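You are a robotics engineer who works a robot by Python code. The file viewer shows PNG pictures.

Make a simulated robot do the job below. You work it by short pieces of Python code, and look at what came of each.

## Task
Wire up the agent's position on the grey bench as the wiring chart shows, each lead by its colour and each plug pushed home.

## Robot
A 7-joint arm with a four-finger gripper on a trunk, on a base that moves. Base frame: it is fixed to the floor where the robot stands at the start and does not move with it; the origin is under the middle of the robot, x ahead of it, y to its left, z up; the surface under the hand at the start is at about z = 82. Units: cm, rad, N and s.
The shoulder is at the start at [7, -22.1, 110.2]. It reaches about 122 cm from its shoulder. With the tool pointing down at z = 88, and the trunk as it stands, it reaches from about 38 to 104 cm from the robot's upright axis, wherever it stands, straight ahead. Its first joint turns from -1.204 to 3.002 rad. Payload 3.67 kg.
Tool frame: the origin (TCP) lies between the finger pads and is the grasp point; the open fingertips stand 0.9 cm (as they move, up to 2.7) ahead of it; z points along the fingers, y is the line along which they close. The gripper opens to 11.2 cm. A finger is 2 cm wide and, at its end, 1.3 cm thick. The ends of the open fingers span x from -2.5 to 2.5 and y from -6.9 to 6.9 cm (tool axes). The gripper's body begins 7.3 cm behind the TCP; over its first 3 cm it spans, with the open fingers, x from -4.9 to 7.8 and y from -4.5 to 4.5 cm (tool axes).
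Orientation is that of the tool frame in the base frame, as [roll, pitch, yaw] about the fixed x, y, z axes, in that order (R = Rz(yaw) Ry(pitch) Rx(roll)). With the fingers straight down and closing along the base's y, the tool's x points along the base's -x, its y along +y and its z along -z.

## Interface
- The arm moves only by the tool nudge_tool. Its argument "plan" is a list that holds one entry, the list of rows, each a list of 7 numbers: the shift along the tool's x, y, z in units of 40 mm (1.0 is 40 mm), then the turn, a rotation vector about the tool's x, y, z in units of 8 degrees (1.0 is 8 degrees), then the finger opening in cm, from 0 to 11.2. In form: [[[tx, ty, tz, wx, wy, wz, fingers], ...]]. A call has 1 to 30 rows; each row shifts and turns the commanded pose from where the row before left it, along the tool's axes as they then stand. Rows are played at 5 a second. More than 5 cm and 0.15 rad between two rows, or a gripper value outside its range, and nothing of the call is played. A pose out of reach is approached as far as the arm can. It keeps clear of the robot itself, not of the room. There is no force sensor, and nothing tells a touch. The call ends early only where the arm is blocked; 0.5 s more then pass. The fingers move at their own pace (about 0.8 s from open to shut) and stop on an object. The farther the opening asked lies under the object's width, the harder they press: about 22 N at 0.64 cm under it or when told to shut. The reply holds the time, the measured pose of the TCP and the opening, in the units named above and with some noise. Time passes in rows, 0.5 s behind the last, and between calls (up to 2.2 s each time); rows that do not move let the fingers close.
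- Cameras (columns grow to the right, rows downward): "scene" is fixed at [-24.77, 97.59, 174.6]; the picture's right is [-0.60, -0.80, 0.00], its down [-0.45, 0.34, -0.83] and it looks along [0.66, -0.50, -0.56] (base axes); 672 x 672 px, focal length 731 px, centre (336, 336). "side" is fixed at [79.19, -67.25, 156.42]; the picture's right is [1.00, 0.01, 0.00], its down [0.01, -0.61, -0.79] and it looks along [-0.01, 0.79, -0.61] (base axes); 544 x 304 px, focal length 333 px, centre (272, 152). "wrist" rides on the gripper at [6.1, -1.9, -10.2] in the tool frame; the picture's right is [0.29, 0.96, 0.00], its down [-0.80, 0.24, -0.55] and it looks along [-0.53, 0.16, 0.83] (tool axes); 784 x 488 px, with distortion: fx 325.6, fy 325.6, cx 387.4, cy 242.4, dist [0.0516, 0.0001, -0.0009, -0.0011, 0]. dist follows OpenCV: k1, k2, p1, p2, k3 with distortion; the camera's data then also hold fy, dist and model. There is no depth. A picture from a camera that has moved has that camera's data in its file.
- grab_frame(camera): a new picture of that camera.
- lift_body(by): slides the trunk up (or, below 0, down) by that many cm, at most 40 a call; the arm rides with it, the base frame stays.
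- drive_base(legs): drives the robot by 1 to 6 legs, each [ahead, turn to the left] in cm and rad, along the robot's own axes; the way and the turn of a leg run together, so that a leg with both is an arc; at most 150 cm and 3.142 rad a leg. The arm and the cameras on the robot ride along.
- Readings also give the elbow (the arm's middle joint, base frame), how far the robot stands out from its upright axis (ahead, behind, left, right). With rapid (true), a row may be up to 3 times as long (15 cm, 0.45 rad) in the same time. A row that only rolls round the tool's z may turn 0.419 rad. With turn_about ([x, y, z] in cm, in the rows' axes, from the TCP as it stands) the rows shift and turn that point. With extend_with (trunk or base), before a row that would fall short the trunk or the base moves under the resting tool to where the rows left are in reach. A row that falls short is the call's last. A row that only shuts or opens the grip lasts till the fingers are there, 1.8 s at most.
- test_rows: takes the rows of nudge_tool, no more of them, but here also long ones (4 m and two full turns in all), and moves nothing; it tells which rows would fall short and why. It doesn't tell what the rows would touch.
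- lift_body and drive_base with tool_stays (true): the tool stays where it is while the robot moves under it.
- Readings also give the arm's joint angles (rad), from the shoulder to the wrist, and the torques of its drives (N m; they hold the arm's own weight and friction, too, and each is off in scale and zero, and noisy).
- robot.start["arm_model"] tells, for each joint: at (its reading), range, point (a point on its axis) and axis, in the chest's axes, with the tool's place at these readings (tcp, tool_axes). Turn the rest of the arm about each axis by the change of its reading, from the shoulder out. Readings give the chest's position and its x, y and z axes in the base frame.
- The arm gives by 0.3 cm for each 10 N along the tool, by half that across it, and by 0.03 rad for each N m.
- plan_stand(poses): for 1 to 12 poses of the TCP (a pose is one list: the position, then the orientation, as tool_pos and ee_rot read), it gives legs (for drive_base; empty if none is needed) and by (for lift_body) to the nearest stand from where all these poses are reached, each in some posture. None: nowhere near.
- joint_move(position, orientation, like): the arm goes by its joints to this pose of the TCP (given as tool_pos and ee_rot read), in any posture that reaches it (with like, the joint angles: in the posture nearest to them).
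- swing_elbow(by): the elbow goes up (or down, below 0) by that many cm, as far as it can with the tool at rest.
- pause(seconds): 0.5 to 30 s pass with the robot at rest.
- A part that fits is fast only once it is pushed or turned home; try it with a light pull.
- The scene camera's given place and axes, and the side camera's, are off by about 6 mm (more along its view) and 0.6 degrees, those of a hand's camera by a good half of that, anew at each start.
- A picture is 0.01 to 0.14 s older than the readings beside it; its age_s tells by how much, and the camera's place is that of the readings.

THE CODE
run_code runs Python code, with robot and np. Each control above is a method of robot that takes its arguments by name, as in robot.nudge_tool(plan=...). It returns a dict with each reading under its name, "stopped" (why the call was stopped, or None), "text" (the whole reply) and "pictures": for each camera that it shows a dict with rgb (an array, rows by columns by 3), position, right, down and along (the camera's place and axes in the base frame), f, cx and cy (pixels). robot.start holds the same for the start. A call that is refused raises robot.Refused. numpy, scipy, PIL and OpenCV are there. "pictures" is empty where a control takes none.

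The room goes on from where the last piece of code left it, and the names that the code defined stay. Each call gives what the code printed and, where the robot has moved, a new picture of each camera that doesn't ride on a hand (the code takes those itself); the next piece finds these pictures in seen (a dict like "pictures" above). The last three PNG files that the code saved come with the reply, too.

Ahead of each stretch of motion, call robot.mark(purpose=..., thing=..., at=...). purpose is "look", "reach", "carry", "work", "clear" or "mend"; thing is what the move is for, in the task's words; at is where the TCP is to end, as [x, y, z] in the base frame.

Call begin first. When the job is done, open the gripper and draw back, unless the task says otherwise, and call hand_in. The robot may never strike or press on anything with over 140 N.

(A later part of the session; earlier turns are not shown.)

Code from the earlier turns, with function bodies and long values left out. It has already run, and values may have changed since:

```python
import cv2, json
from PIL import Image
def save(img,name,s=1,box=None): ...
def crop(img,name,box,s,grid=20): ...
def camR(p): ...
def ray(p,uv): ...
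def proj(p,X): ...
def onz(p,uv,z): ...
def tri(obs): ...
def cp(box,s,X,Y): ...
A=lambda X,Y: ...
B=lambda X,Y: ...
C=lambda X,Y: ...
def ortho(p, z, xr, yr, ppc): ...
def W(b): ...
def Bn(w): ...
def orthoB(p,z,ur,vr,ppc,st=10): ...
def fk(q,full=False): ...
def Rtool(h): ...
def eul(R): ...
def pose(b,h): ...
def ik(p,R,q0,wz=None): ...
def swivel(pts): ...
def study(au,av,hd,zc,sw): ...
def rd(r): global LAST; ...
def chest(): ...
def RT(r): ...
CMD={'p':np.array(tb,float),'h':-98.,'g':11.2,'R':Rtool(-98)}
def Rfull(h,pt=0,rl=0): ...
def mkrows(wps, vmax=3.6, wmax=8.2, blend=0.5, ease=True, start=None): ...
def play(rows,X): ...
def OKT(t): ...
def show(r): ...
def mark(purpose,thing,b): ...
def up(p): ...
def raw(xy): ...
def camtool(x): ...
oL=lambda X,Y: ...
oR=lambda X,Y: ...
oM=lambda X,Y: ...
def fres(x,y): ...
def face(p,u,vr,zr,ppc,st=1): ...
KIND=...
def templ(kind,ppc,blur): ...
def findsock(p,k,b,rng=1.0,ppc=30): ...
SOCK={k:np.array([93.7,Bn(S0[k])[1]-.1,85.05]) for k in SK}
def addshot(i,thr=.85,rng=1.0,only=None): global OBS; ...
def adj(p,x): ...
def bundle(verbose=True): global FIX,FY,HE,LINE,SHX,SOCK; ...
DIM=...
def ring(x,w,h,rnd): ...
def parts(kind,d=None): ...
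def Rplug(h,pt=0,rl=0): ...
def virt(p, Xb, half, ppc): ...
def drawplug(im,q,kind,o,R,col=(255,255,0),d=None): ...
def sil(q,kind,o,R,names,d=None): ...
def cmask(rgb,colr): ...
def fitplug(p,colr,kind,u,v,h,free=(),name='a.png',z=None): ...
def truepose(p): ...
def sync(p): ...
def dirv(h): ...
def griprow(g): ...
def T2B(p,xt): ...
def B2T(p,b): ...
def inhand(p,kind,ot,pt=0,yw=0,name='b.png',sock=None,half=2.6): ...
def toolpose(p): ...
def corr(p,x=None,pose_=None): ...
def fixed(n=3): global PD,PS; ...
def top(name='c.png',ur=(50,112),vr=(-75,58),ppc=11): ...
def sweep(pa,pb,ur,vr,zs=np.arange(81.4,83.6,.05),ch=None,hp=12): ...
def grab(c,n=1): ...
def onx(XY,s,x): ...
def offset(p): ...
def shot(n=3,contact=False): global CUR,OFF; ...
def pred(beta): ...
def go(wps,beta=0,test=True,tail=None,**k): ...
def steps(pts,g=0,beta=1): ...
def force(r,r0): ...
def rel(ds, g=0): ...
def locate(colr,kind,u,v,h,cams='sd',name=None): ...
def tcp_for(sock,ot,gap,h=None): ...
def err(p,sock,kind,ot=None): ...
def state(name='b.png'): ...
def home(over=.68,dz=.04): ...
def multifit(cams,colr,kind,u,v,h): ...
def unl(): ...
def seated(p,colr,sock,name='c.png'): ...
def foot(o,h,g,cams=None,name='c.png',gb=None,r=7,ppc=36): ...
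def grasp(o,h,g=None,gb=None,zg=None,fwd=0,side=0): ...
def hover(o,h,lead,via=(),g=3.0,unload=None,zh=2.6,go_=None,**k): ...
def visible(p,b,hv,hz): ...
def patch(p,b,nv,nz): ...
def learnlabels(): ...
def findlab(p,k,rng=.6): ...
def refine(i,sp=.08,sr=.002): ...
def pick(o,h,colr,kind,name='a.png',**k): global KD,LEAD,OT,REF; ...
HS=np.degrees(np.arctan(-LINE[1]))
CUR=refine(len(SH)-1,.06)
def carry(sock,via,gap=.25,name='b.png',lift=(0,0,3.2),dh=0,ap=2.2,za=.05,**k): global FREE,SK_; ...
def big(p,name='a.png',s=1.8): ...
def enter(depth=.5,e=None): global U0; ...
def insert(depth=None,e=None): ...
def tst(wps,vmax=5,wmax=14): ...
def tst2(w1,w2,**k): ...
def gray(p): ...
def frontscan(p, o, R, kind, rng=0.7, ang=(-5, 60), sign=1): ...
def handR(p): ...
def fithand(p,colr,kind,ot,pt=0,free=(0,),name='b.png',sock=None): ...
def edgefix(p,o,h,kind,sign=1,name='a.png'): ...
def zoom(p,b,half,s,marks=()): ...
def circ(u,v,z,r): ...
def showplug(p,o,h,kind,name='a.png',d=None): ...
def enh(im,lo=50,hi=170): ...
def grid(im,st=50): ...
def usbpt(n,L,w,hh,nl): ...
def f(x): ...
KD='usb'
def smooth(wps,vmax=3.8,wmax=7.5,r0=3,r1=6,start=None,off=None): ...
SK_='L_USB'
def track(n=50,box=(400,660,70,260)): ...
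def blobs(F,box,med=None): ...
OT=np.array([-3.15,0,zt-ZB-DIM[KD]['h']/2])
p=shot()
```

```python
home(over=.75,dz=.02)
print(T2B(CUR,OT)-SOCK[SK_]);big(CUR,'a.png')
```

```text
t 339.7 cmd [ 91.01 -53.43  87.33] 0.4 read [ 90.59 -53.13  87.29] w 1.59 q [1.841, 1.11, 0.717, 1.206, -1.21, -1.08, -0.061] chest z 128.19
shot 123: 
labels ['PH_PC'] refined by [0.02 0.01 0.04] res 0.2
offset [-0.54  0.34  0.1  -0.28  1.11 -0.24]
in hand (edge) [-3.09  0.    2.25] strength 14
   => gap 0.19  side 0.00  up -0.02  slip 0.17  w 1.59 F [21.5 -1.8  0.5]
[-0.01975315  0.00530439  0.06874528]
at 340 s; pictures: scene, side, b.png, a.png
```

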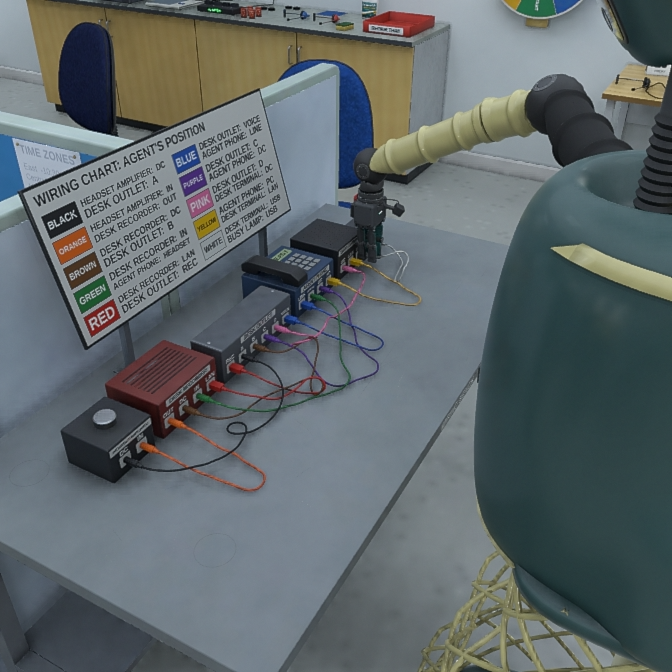

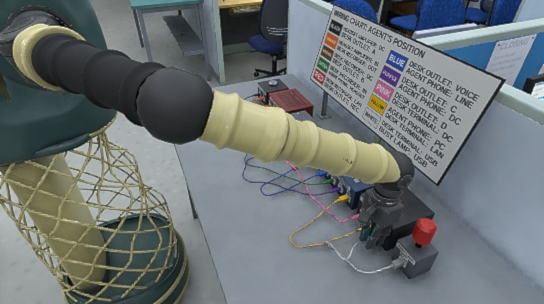

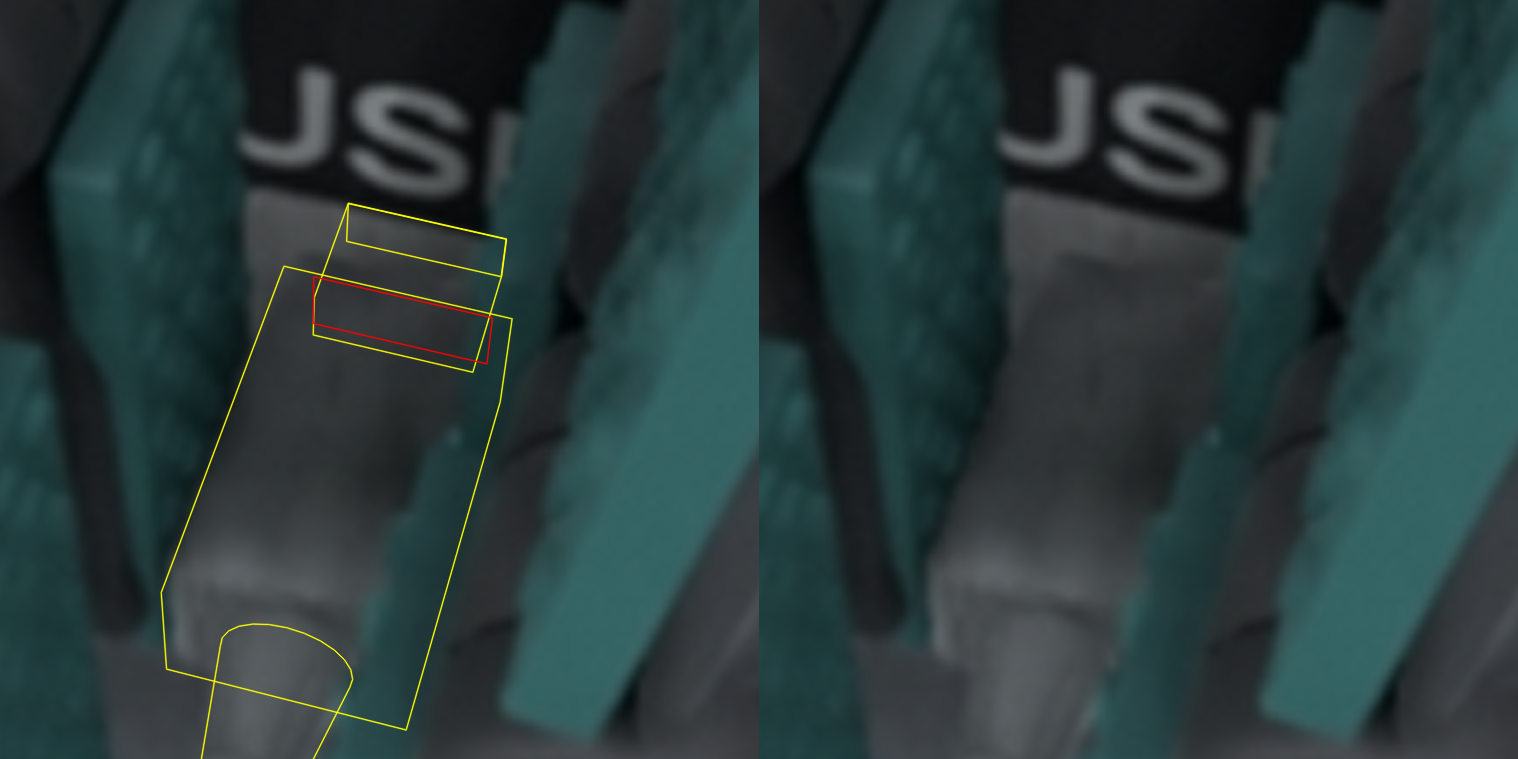

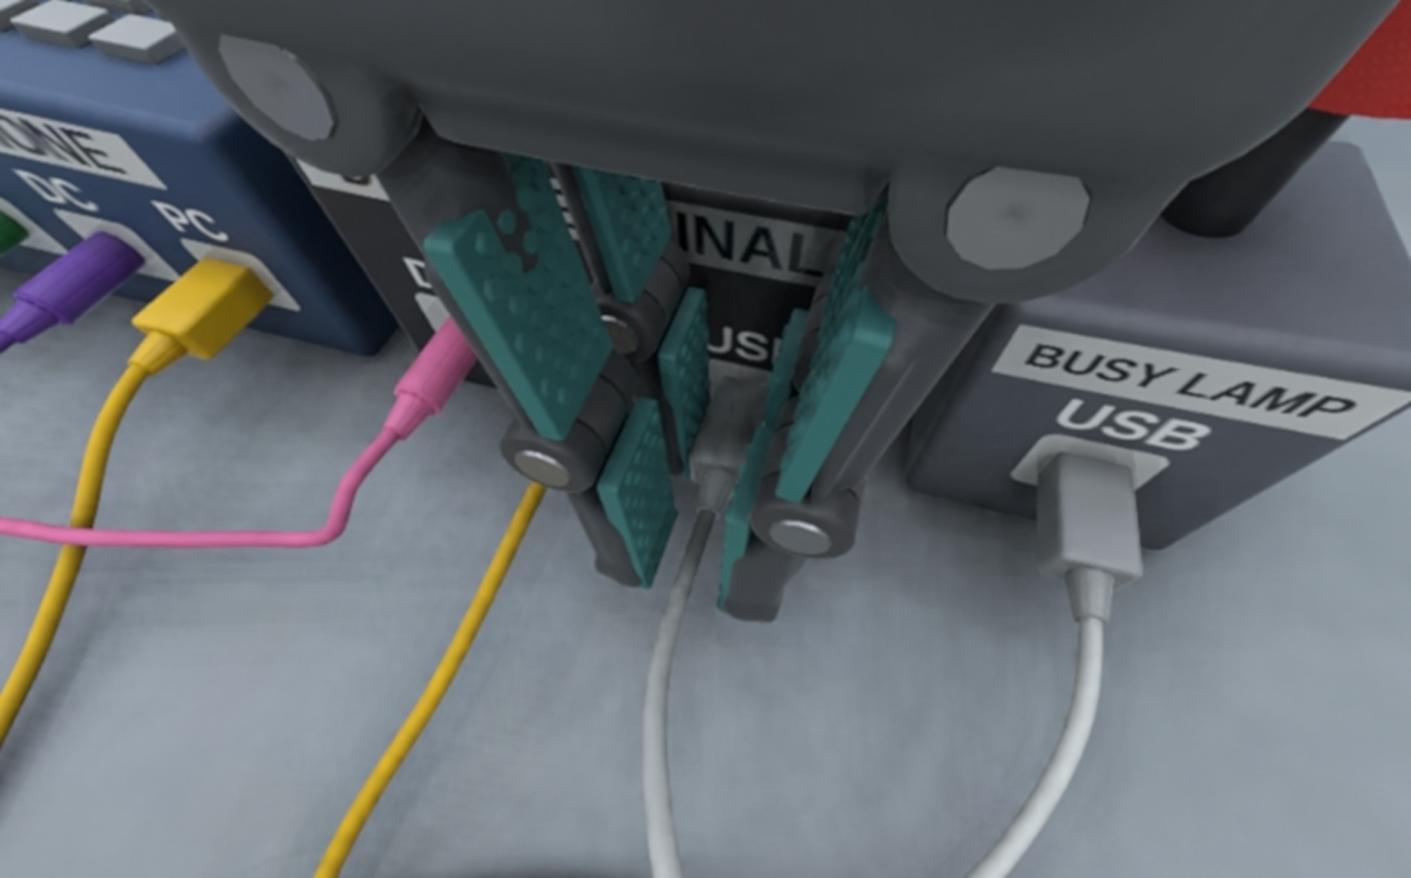

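```python
mark('clear','white plug',(73,-46,103))
rel([(-unl(),0,0,0),(0,0,0,2.7)]);c=CMD['p']+pred(0)[:3]
go([(c[0]-.8,c[1],c[2]+2.8,CMD['h'],2.7),(85,-52,96,2,3.5),(73,-46,103,8,6)],vmax=3.4)
pw=shot();big(pw,'a.png');top()
fixed(8)
Image.fromarray(cv2.resize(PS['rgb'][85:355,15:300],None,fx=4.5,fy=4.5,interpolation=cv2.INTER_CUBIC)).save('b.png')
```

```text
t 341.5 cmd [ 90.34 -53.43  87.33] 0.4 read [ 90.52 -52.96  87.39] w 2.7 q [1.843, 1.122, 0.717, 1.21, -1.21, -1.058, -0.068] chest z 128.21
t 344.9 cmd [ 72.83 -46.26 102.87] 8.1 read [ 72.91 -45.67 102.85] w 6.07 q [2.423, 1.627, 0.703, 1.841, -1.616, -1.573, 0.093] chest z 127.94
shot 124: 
labels ['REC_IN'] refined by [-0.    0.01  0.02] res 0.1
offset [ 0.09  0.66  0.07 -0.34  0.36 -0.16]
at 345 s; pictures: scene, side, a.png, c.png, b.png
```

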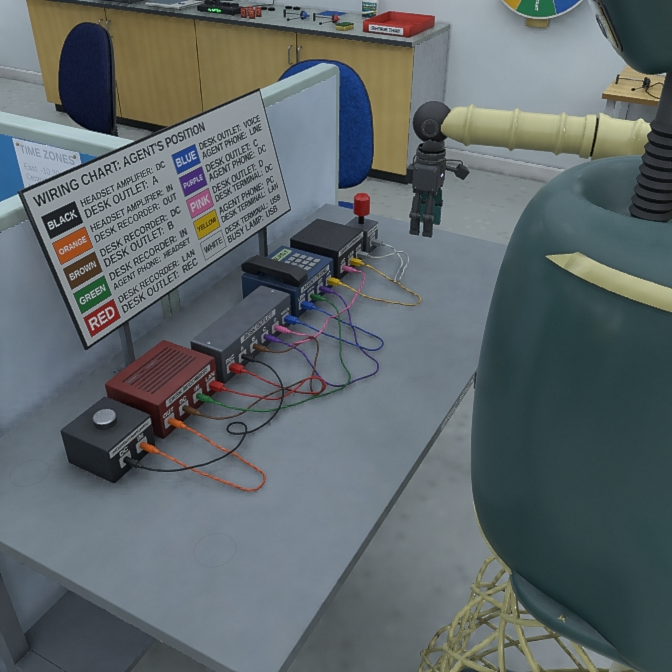

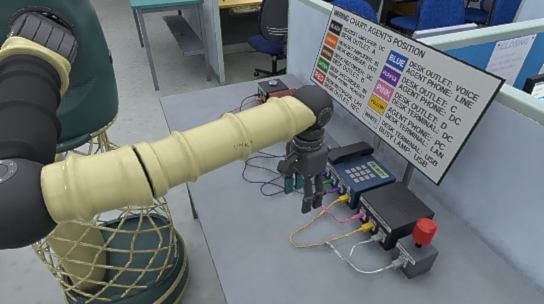

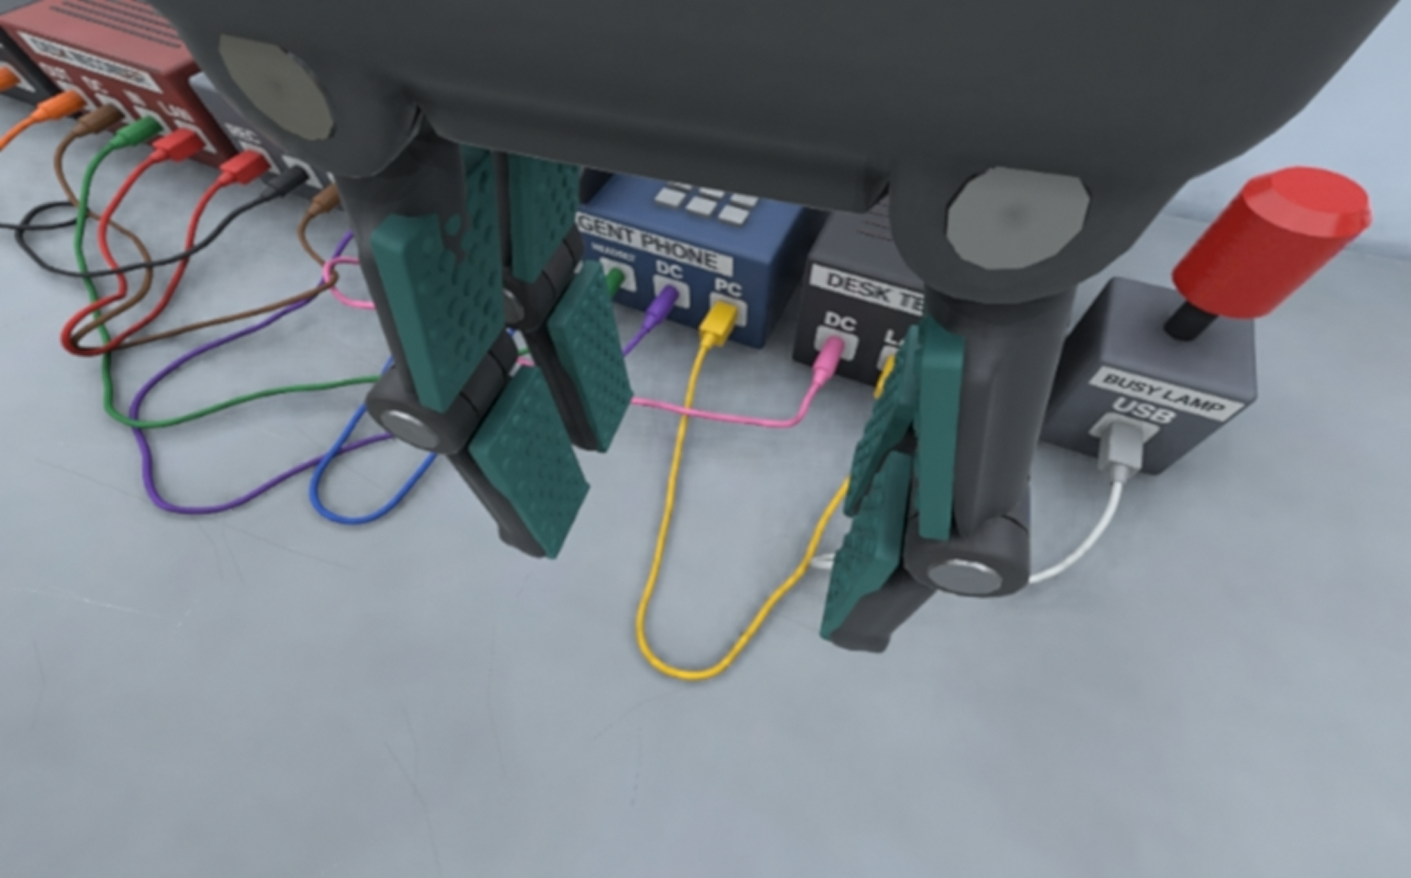

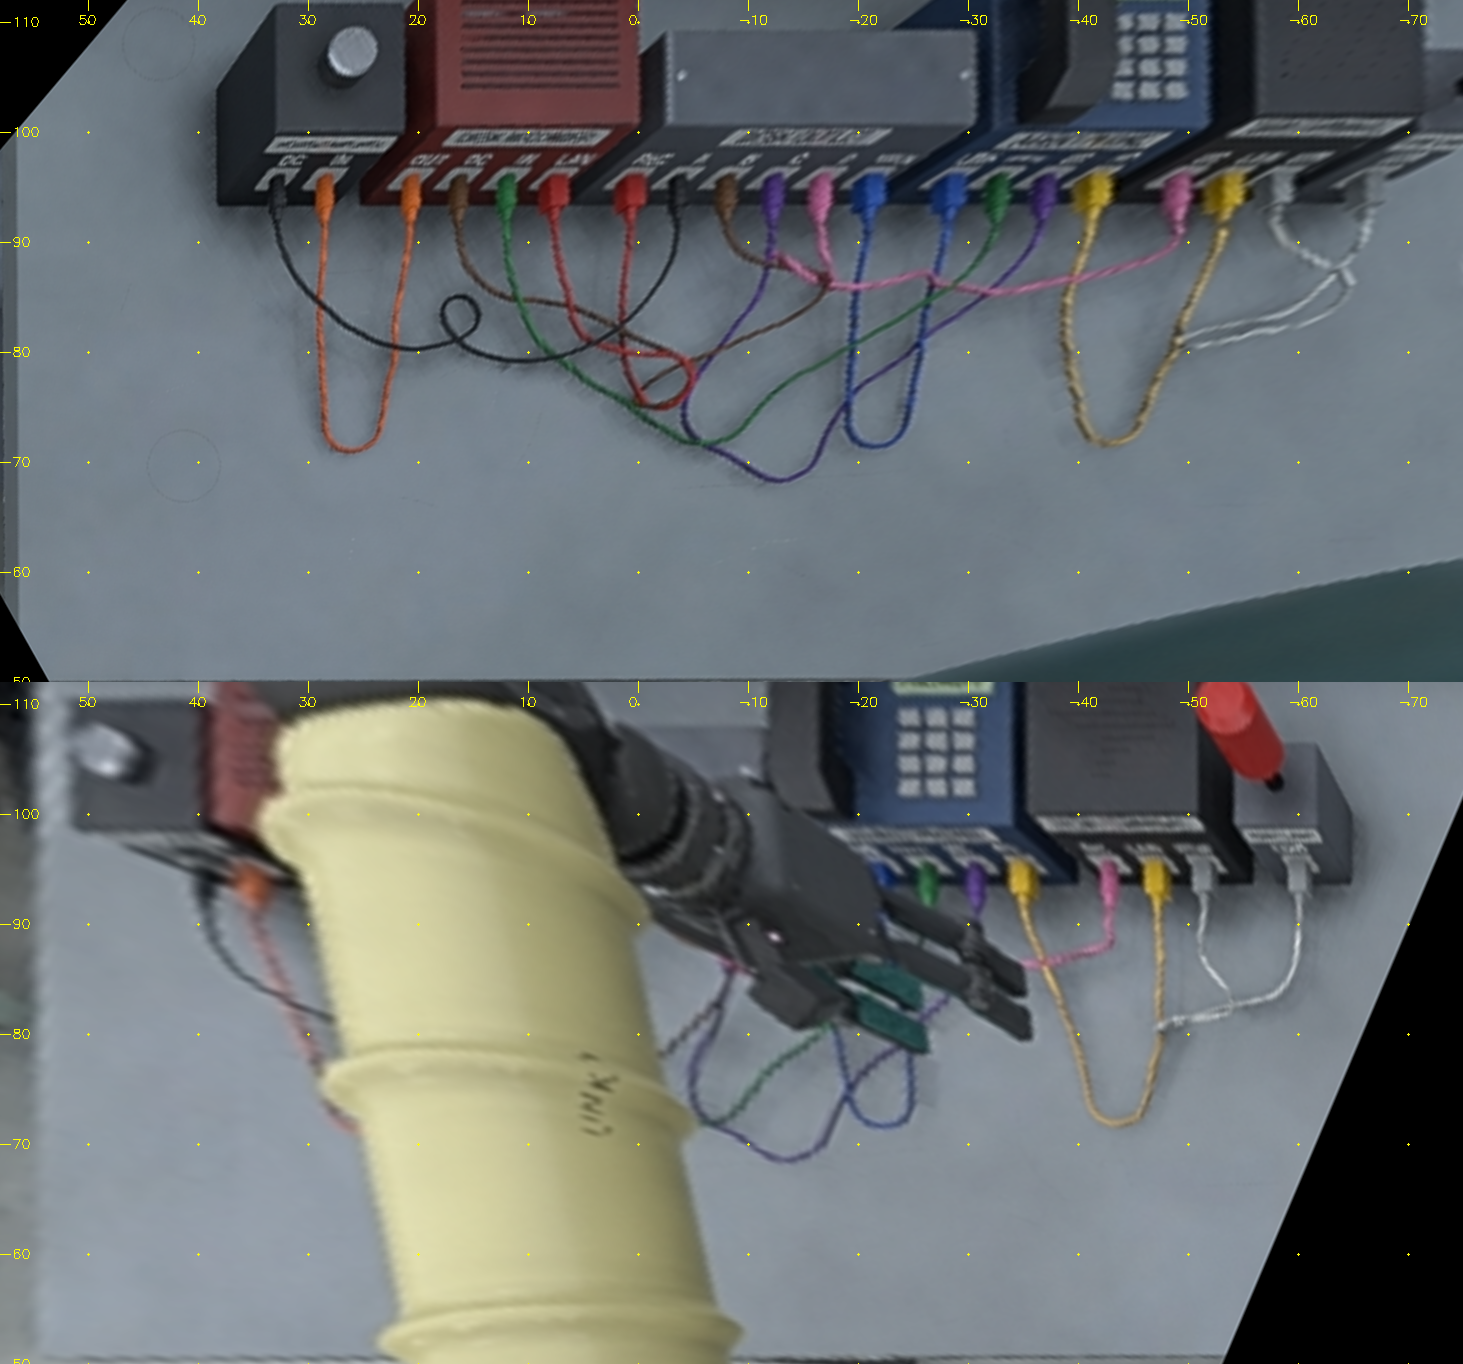

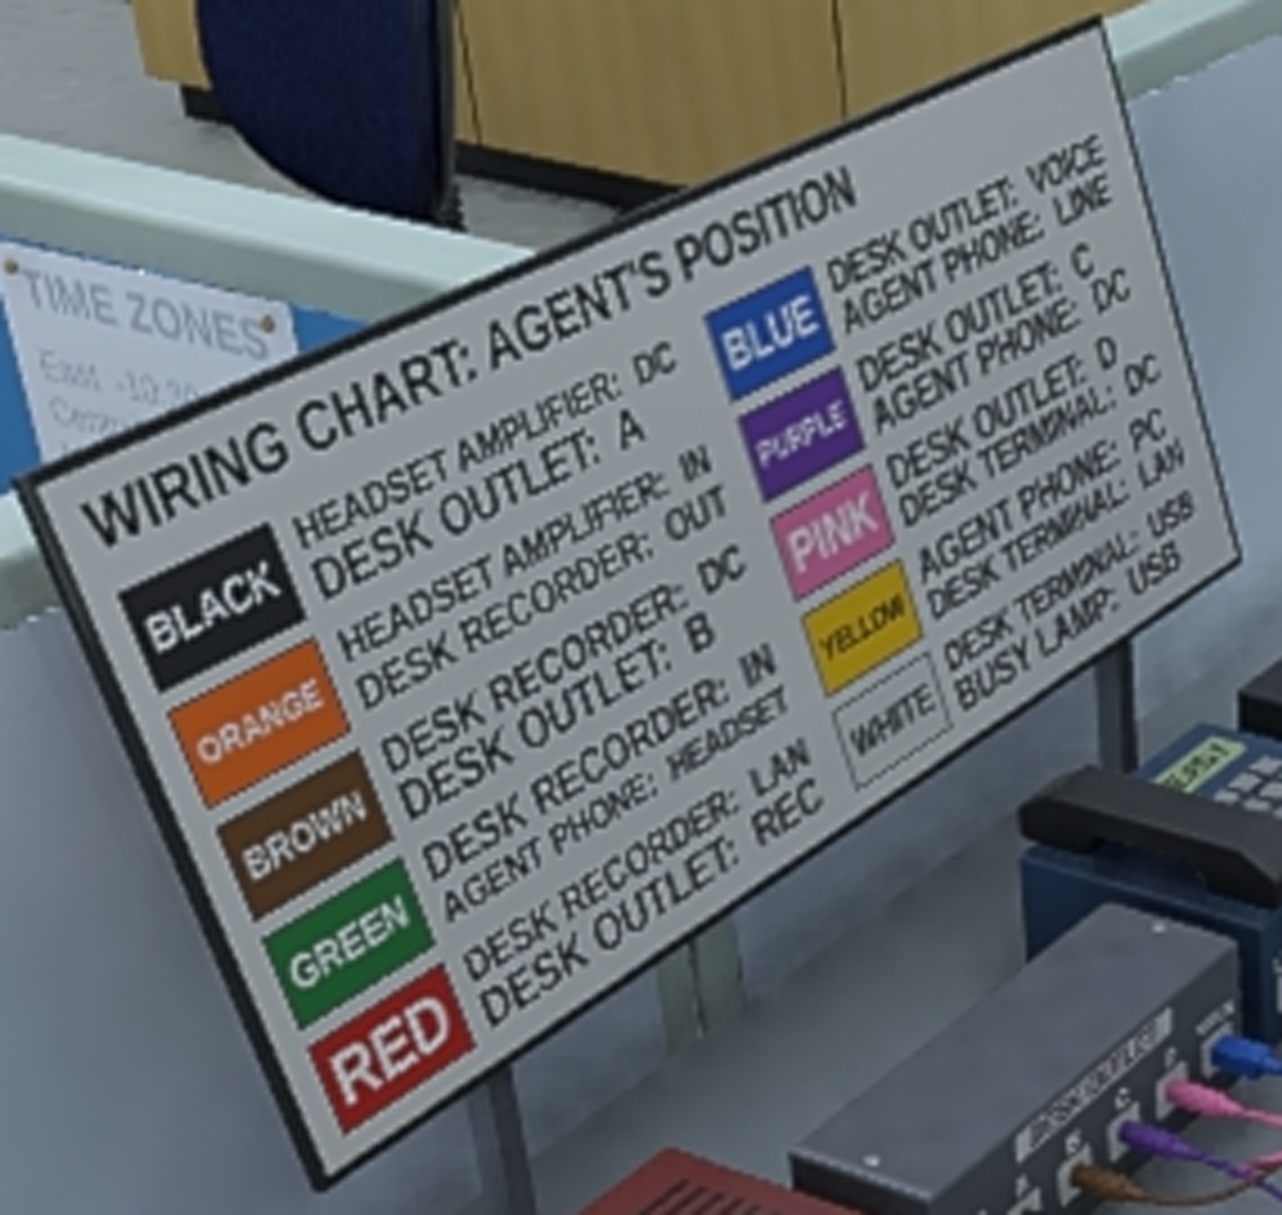

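```python
COL=dict(AMP_DC='black',AMP_IN='orange',REC_OUT='orange',REC_DC='brown',REC_IN='green',REC_LAN='red',OUT_REC='red',OUT_A='black',OUT_B='brown',OUT_C='purple',OUT_D='pink',OUT_VOICE='blue',PH_LINE='blue',PH_HEAD='green',PH_DC='purple',PH_PC='yellow',T_DC='pink',T_LAN='yellow',T_USB='white',L_USB='white')
tiles=[]
for k,c in COL.items():
    cam=PD if k in('T_USB','L_USB') else PS;kd=KIND[k];q=virt(cam,SOCK[k]+[-1.6,0,0],3.2,45);im=enh(q['rgb'],0,170);dd=dict(DIM[kd],nl=.01);drawplug(im,q,kd,SOCK[k]+[-.1,0,.05],Rplug(HS),d=dd)
    g=np.nan
    if c not in('black','white'):
        M=cmask(q['rgb'],c);xs=np.arange(-1.2,.5,.03);cs=[np.mean(cv2.GaussianBlur(sil(q,kd,SOCK[k]+[x,0,.05],Rplug(HS),('body','relief')),(0,0),2)*(1-2*M)) for x in xs];g=-xs[np.argmin(cs)]
    print(k,c,round(g,2),end=' | ');im=im[::-1,::-1].copy();cv2.putText(im,k,(4,16),0,.5,(255,255,0),1);tiles.append(im)
Image.fromarray(np.vstack([np.hstack(tiles[j*5:j*5+5]) for j in range(4)])).save('a.png')
s0=robot.start['pictures']['scene']['rgb']
Image.fromarray(cv2.resize(np.hstack([s0[170:500,40:400],PS['rgb'][170:500,40:400]]),None,fx=2,fy=2,interpolation=cv2.INTER_CUBIC)).save('b.png')
```

```text
AMP_DC black nan | AMP_IN orange 0.27 | REC_OUT orange 0.3 | REC_DC brown 0.24 | REC_IN green 0.27 | REC_LAN red 0.18 | OUT_REC red 0.24 | OUT_A black nan | OUT_B brown 0.24 | OUT_C purple 0.36 | OUT_D pink 0.45 | OUT_VOICE blue 0.27 | PH_LINE blue 0.3 | PH_HEAD green 0.3 | PH_DC purple 0.24 | PH_PC yellow 0.21 | T_DC pink 0.39 | T_LAN yellow 0.24 | T_USB white nan | L_USB white nan |
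at 345 s; pictures: a.png, b.png
```

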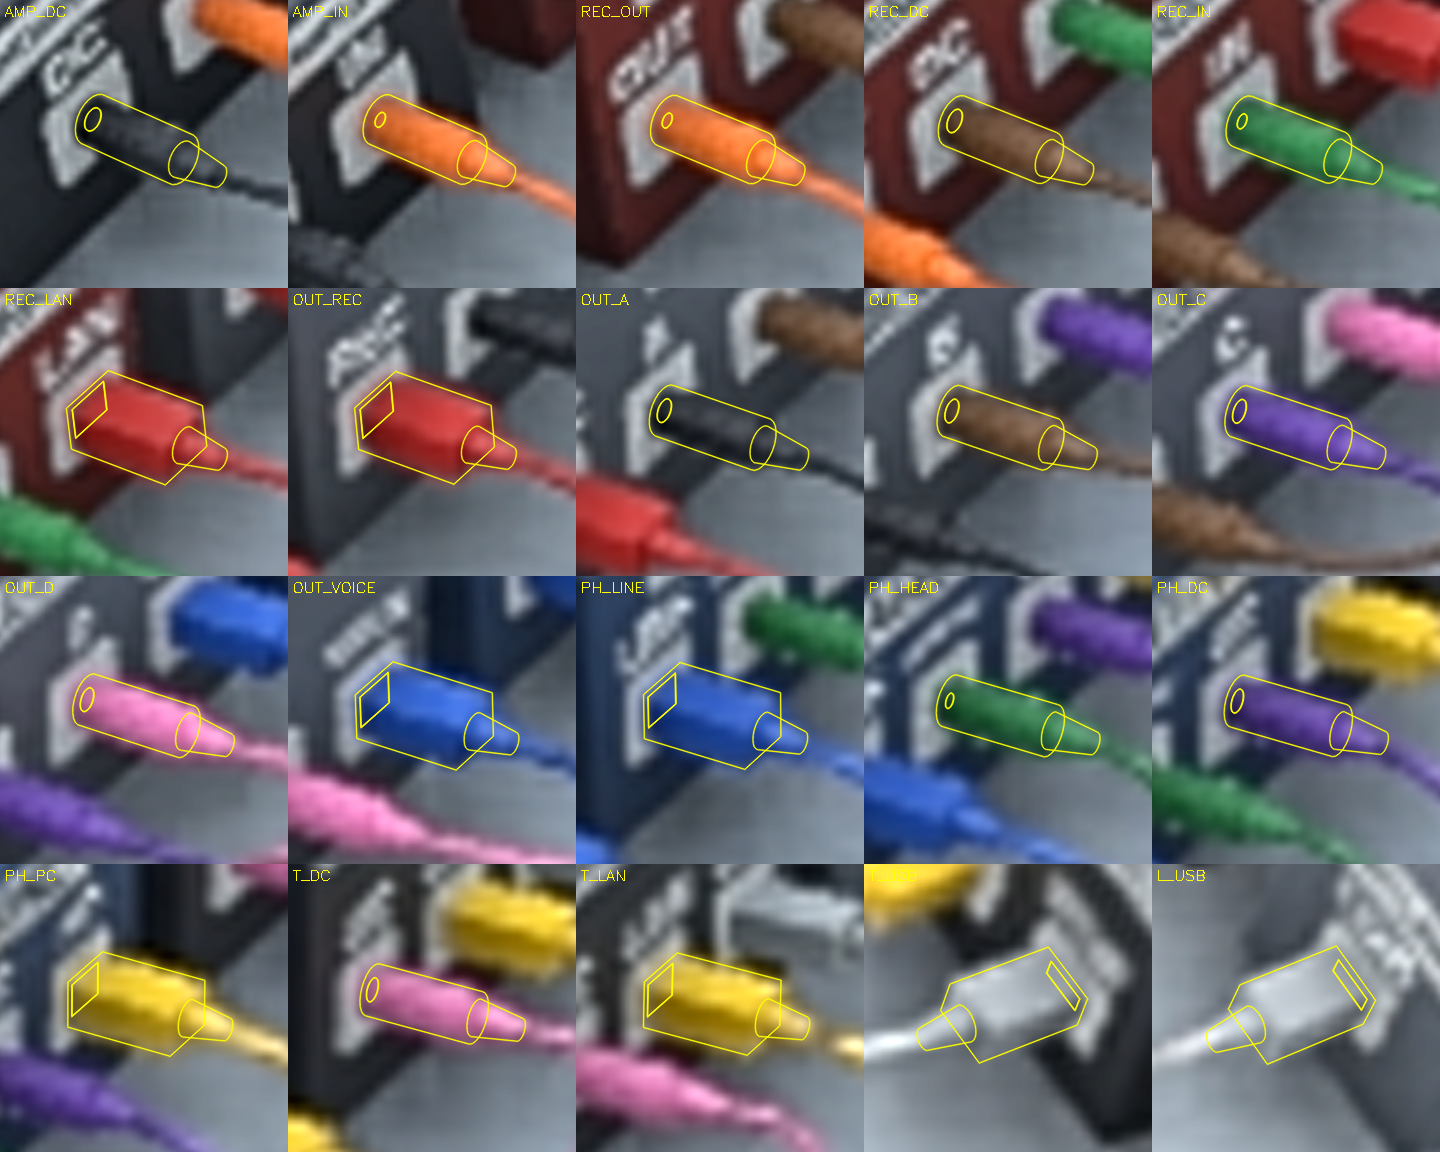

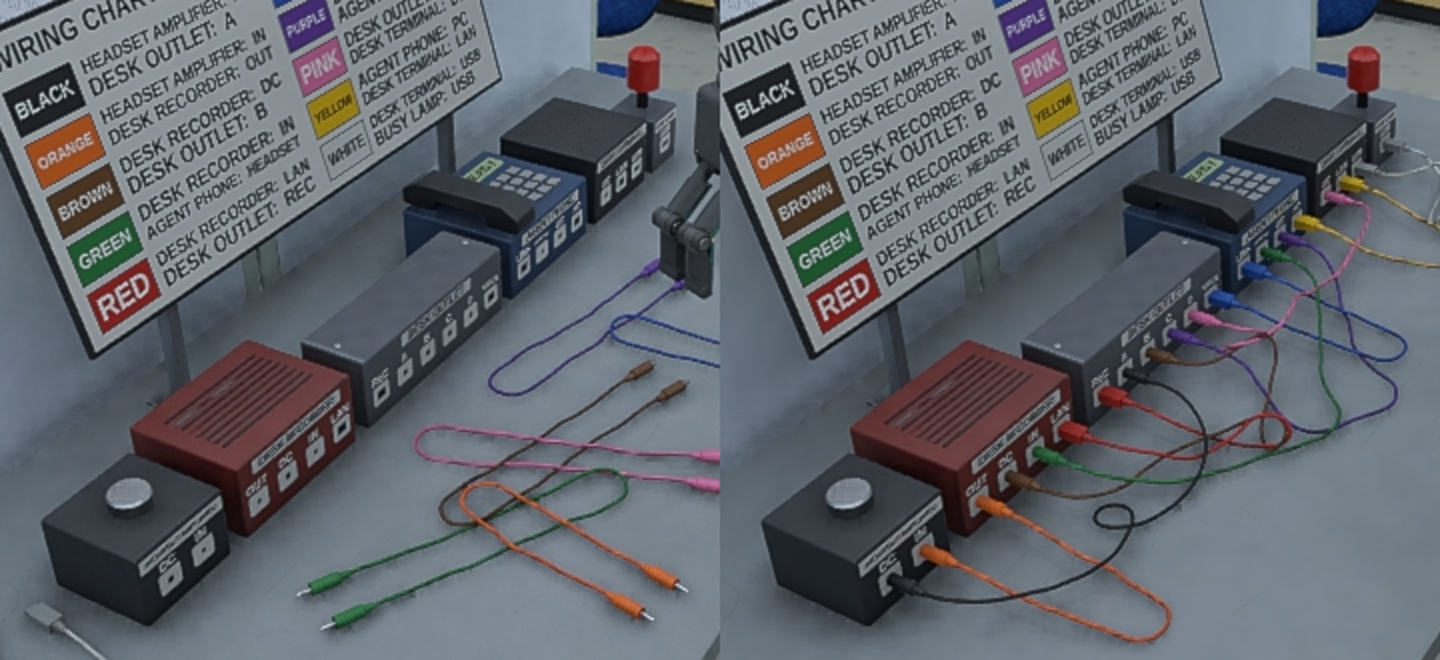

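```python
for a in [(102,'pink','OUT_D'),(102,'purple','OUT_C'),(112,'pink','T_DC')]:
    try:
        print(a, seated(refine(a[0]),a[1],a[2]))
    except Exception as e:
        print(a,'err',repr(e))
```

```text
labels ['REC_IN', 'OUT_C'] refined by [0.05 0.01 0.11] res 0.2
(102, 'pink', 'OUT_D') None
labels ['REC_IN', 'OUT_C'] refined by [0.05 0.01 0.11] res 0.2
(102, 'purple', 'OUT_C') None
labels ['T_DC'] refined by [-0.03  0.05  0.06] res 0.1
(112, 'pink', 'T_DC') None
at 345 s; pictures: c.png
```

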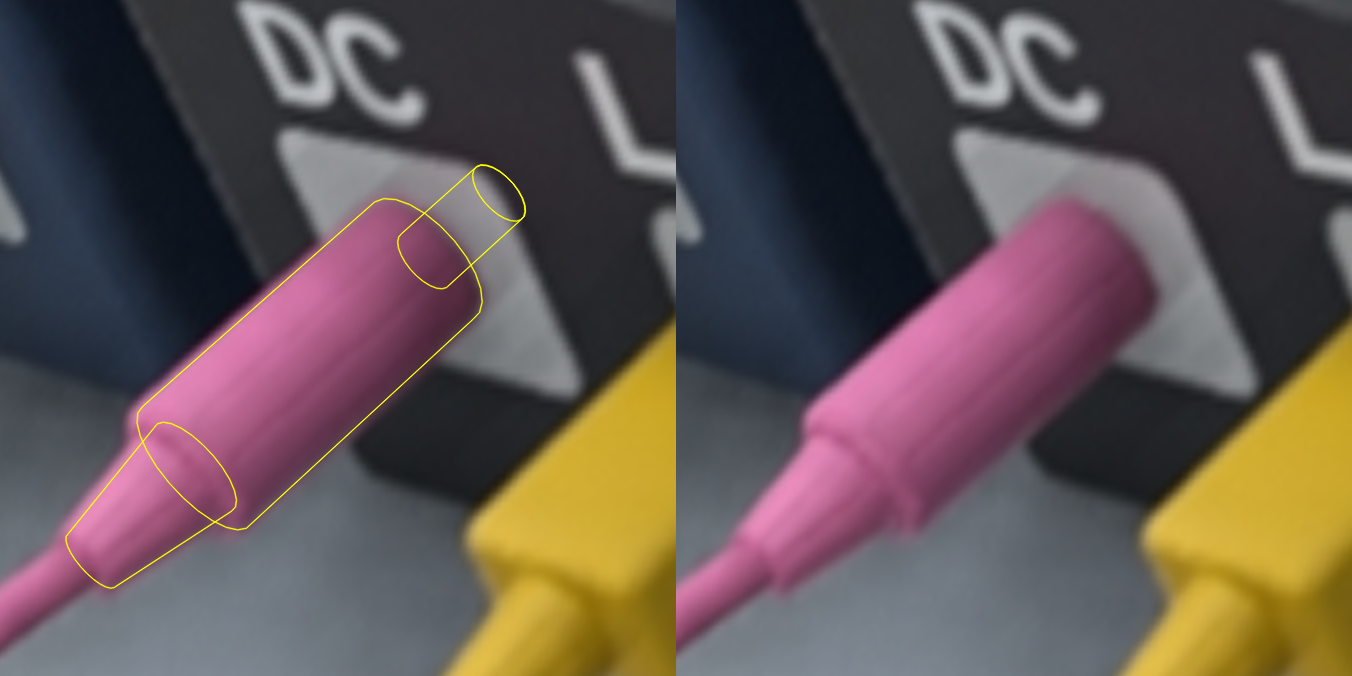

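```python
p=refine(102)
seated(p,'pink','OUT_D','c1.png')
seated(p,'purple','OUT_C','c2.png')
r=robot.grab_frame(camera='scene'); s=r['pictures']['scene']['rgb']
r2=robot.grab_frame(camera='side'); t=r2['pictures']['side']['rgb']
t2=np.array(Image.fromarray(t).resize((int(t.shape[1]*672/t.shape[0]),672),Image.LANCZOS))
Image.fromarray(np.hstack([s,t2])).save('c3.png')
print(r['text'][:600])
```

```text
labels ['REC_IN', 'OUT_C'] refined by [0.05 0.01 0.11] res 0.2
taken
at 345 s; pictures: c1.png, c2.png, c3.png
```

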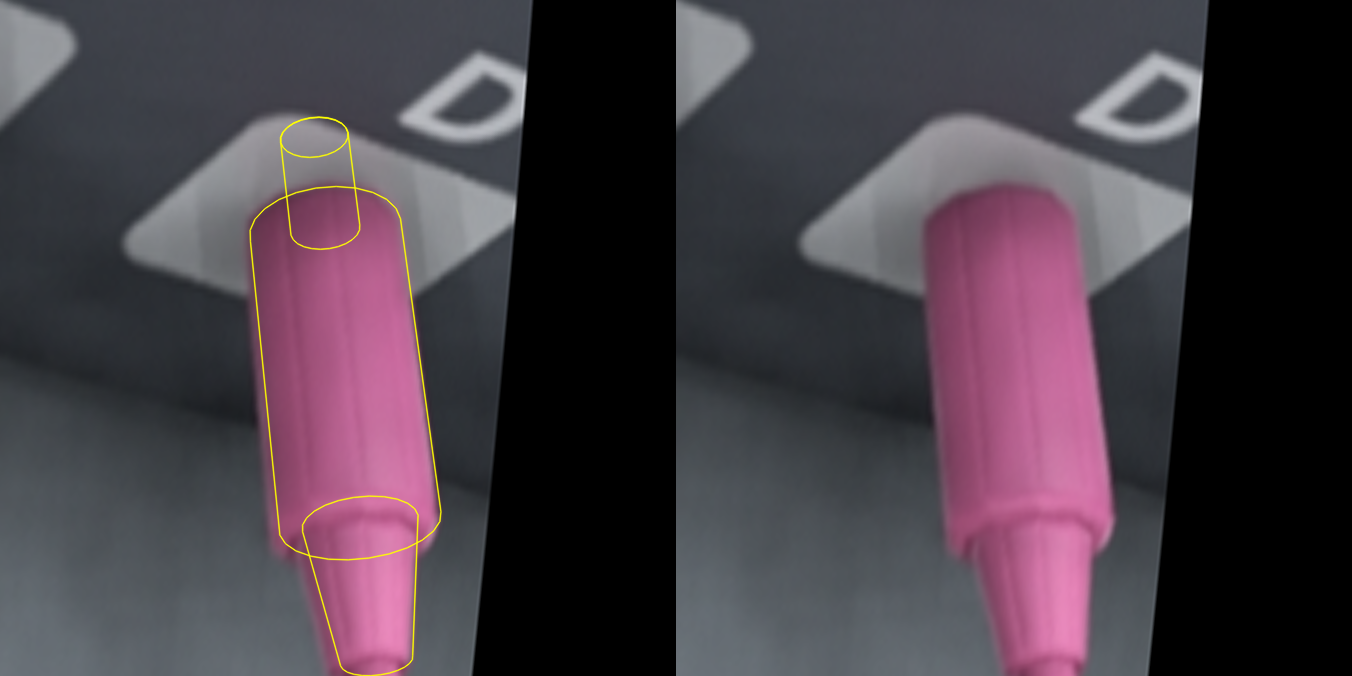

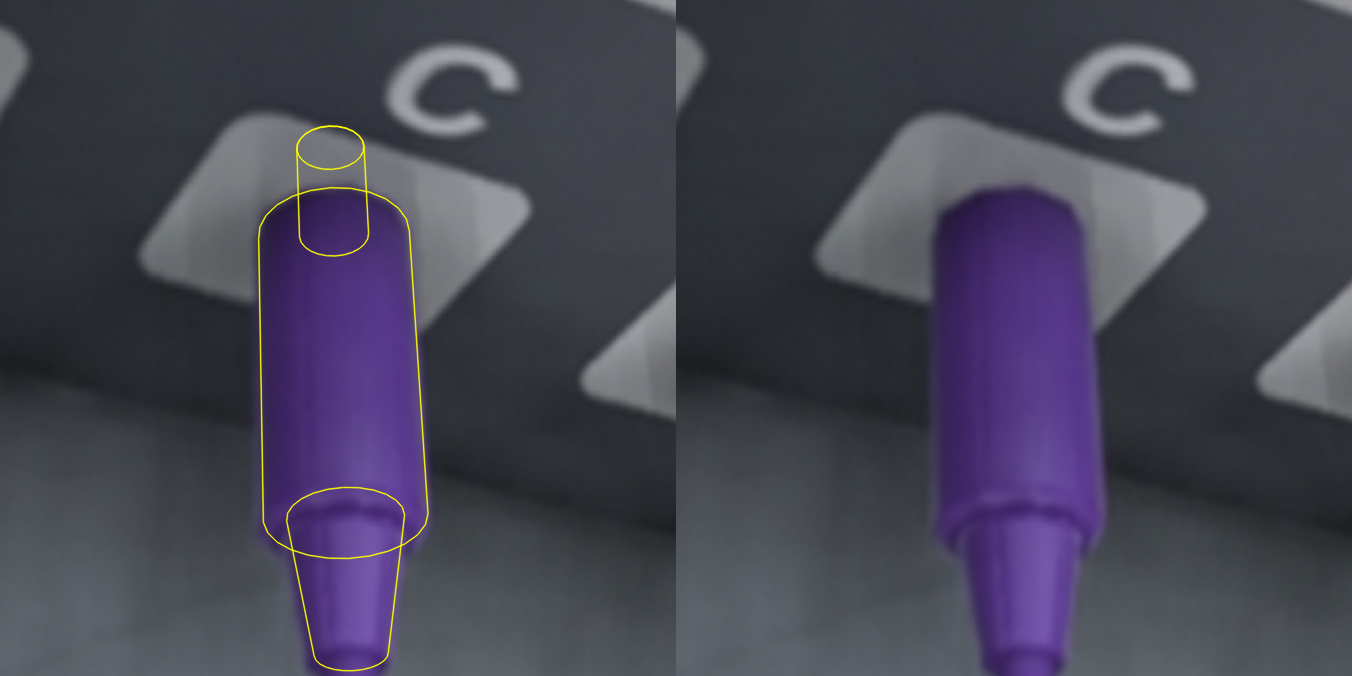

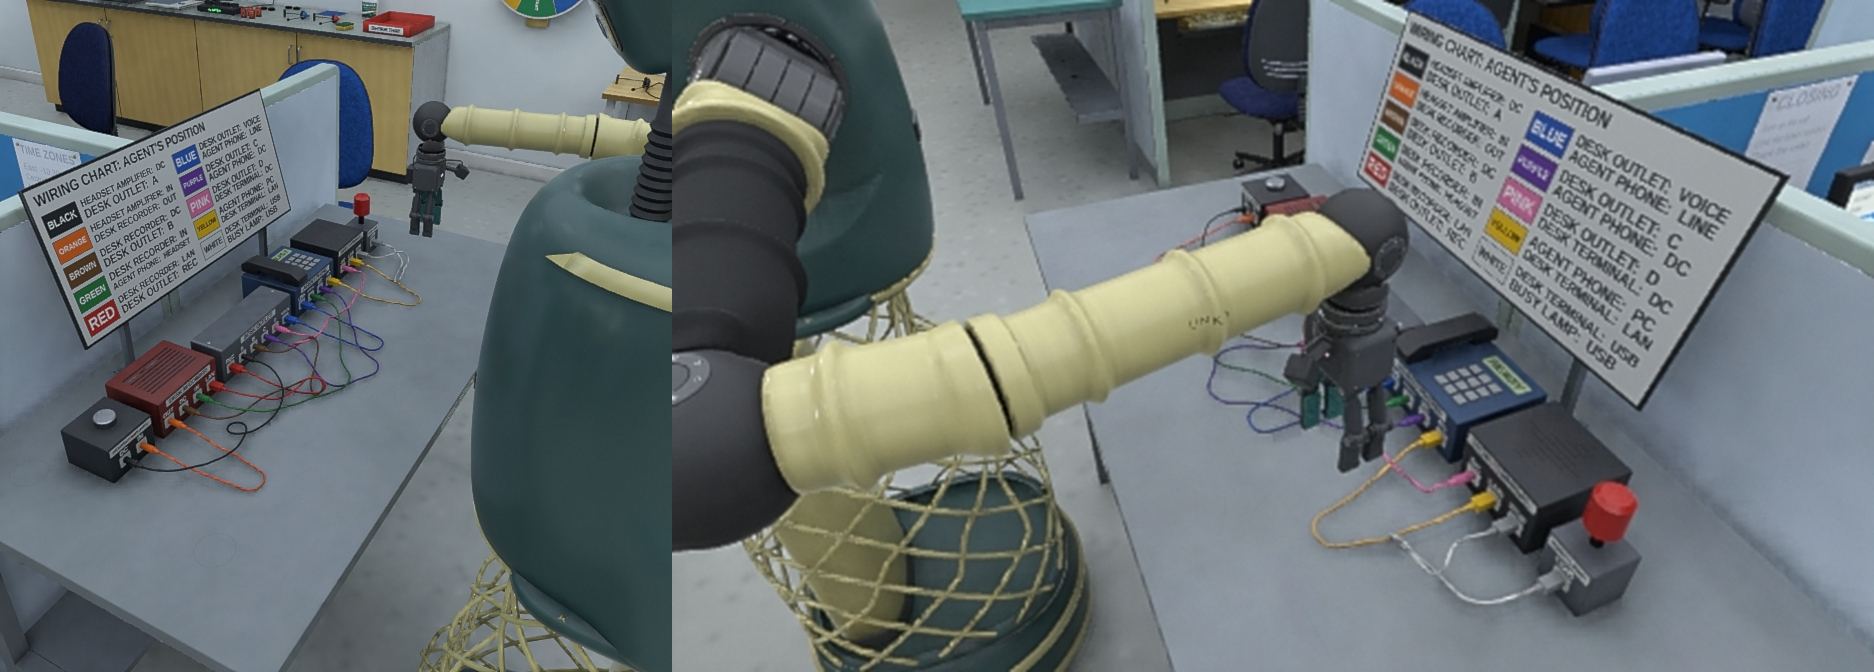

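Request:
hand_in()

```text
Handed in.
```

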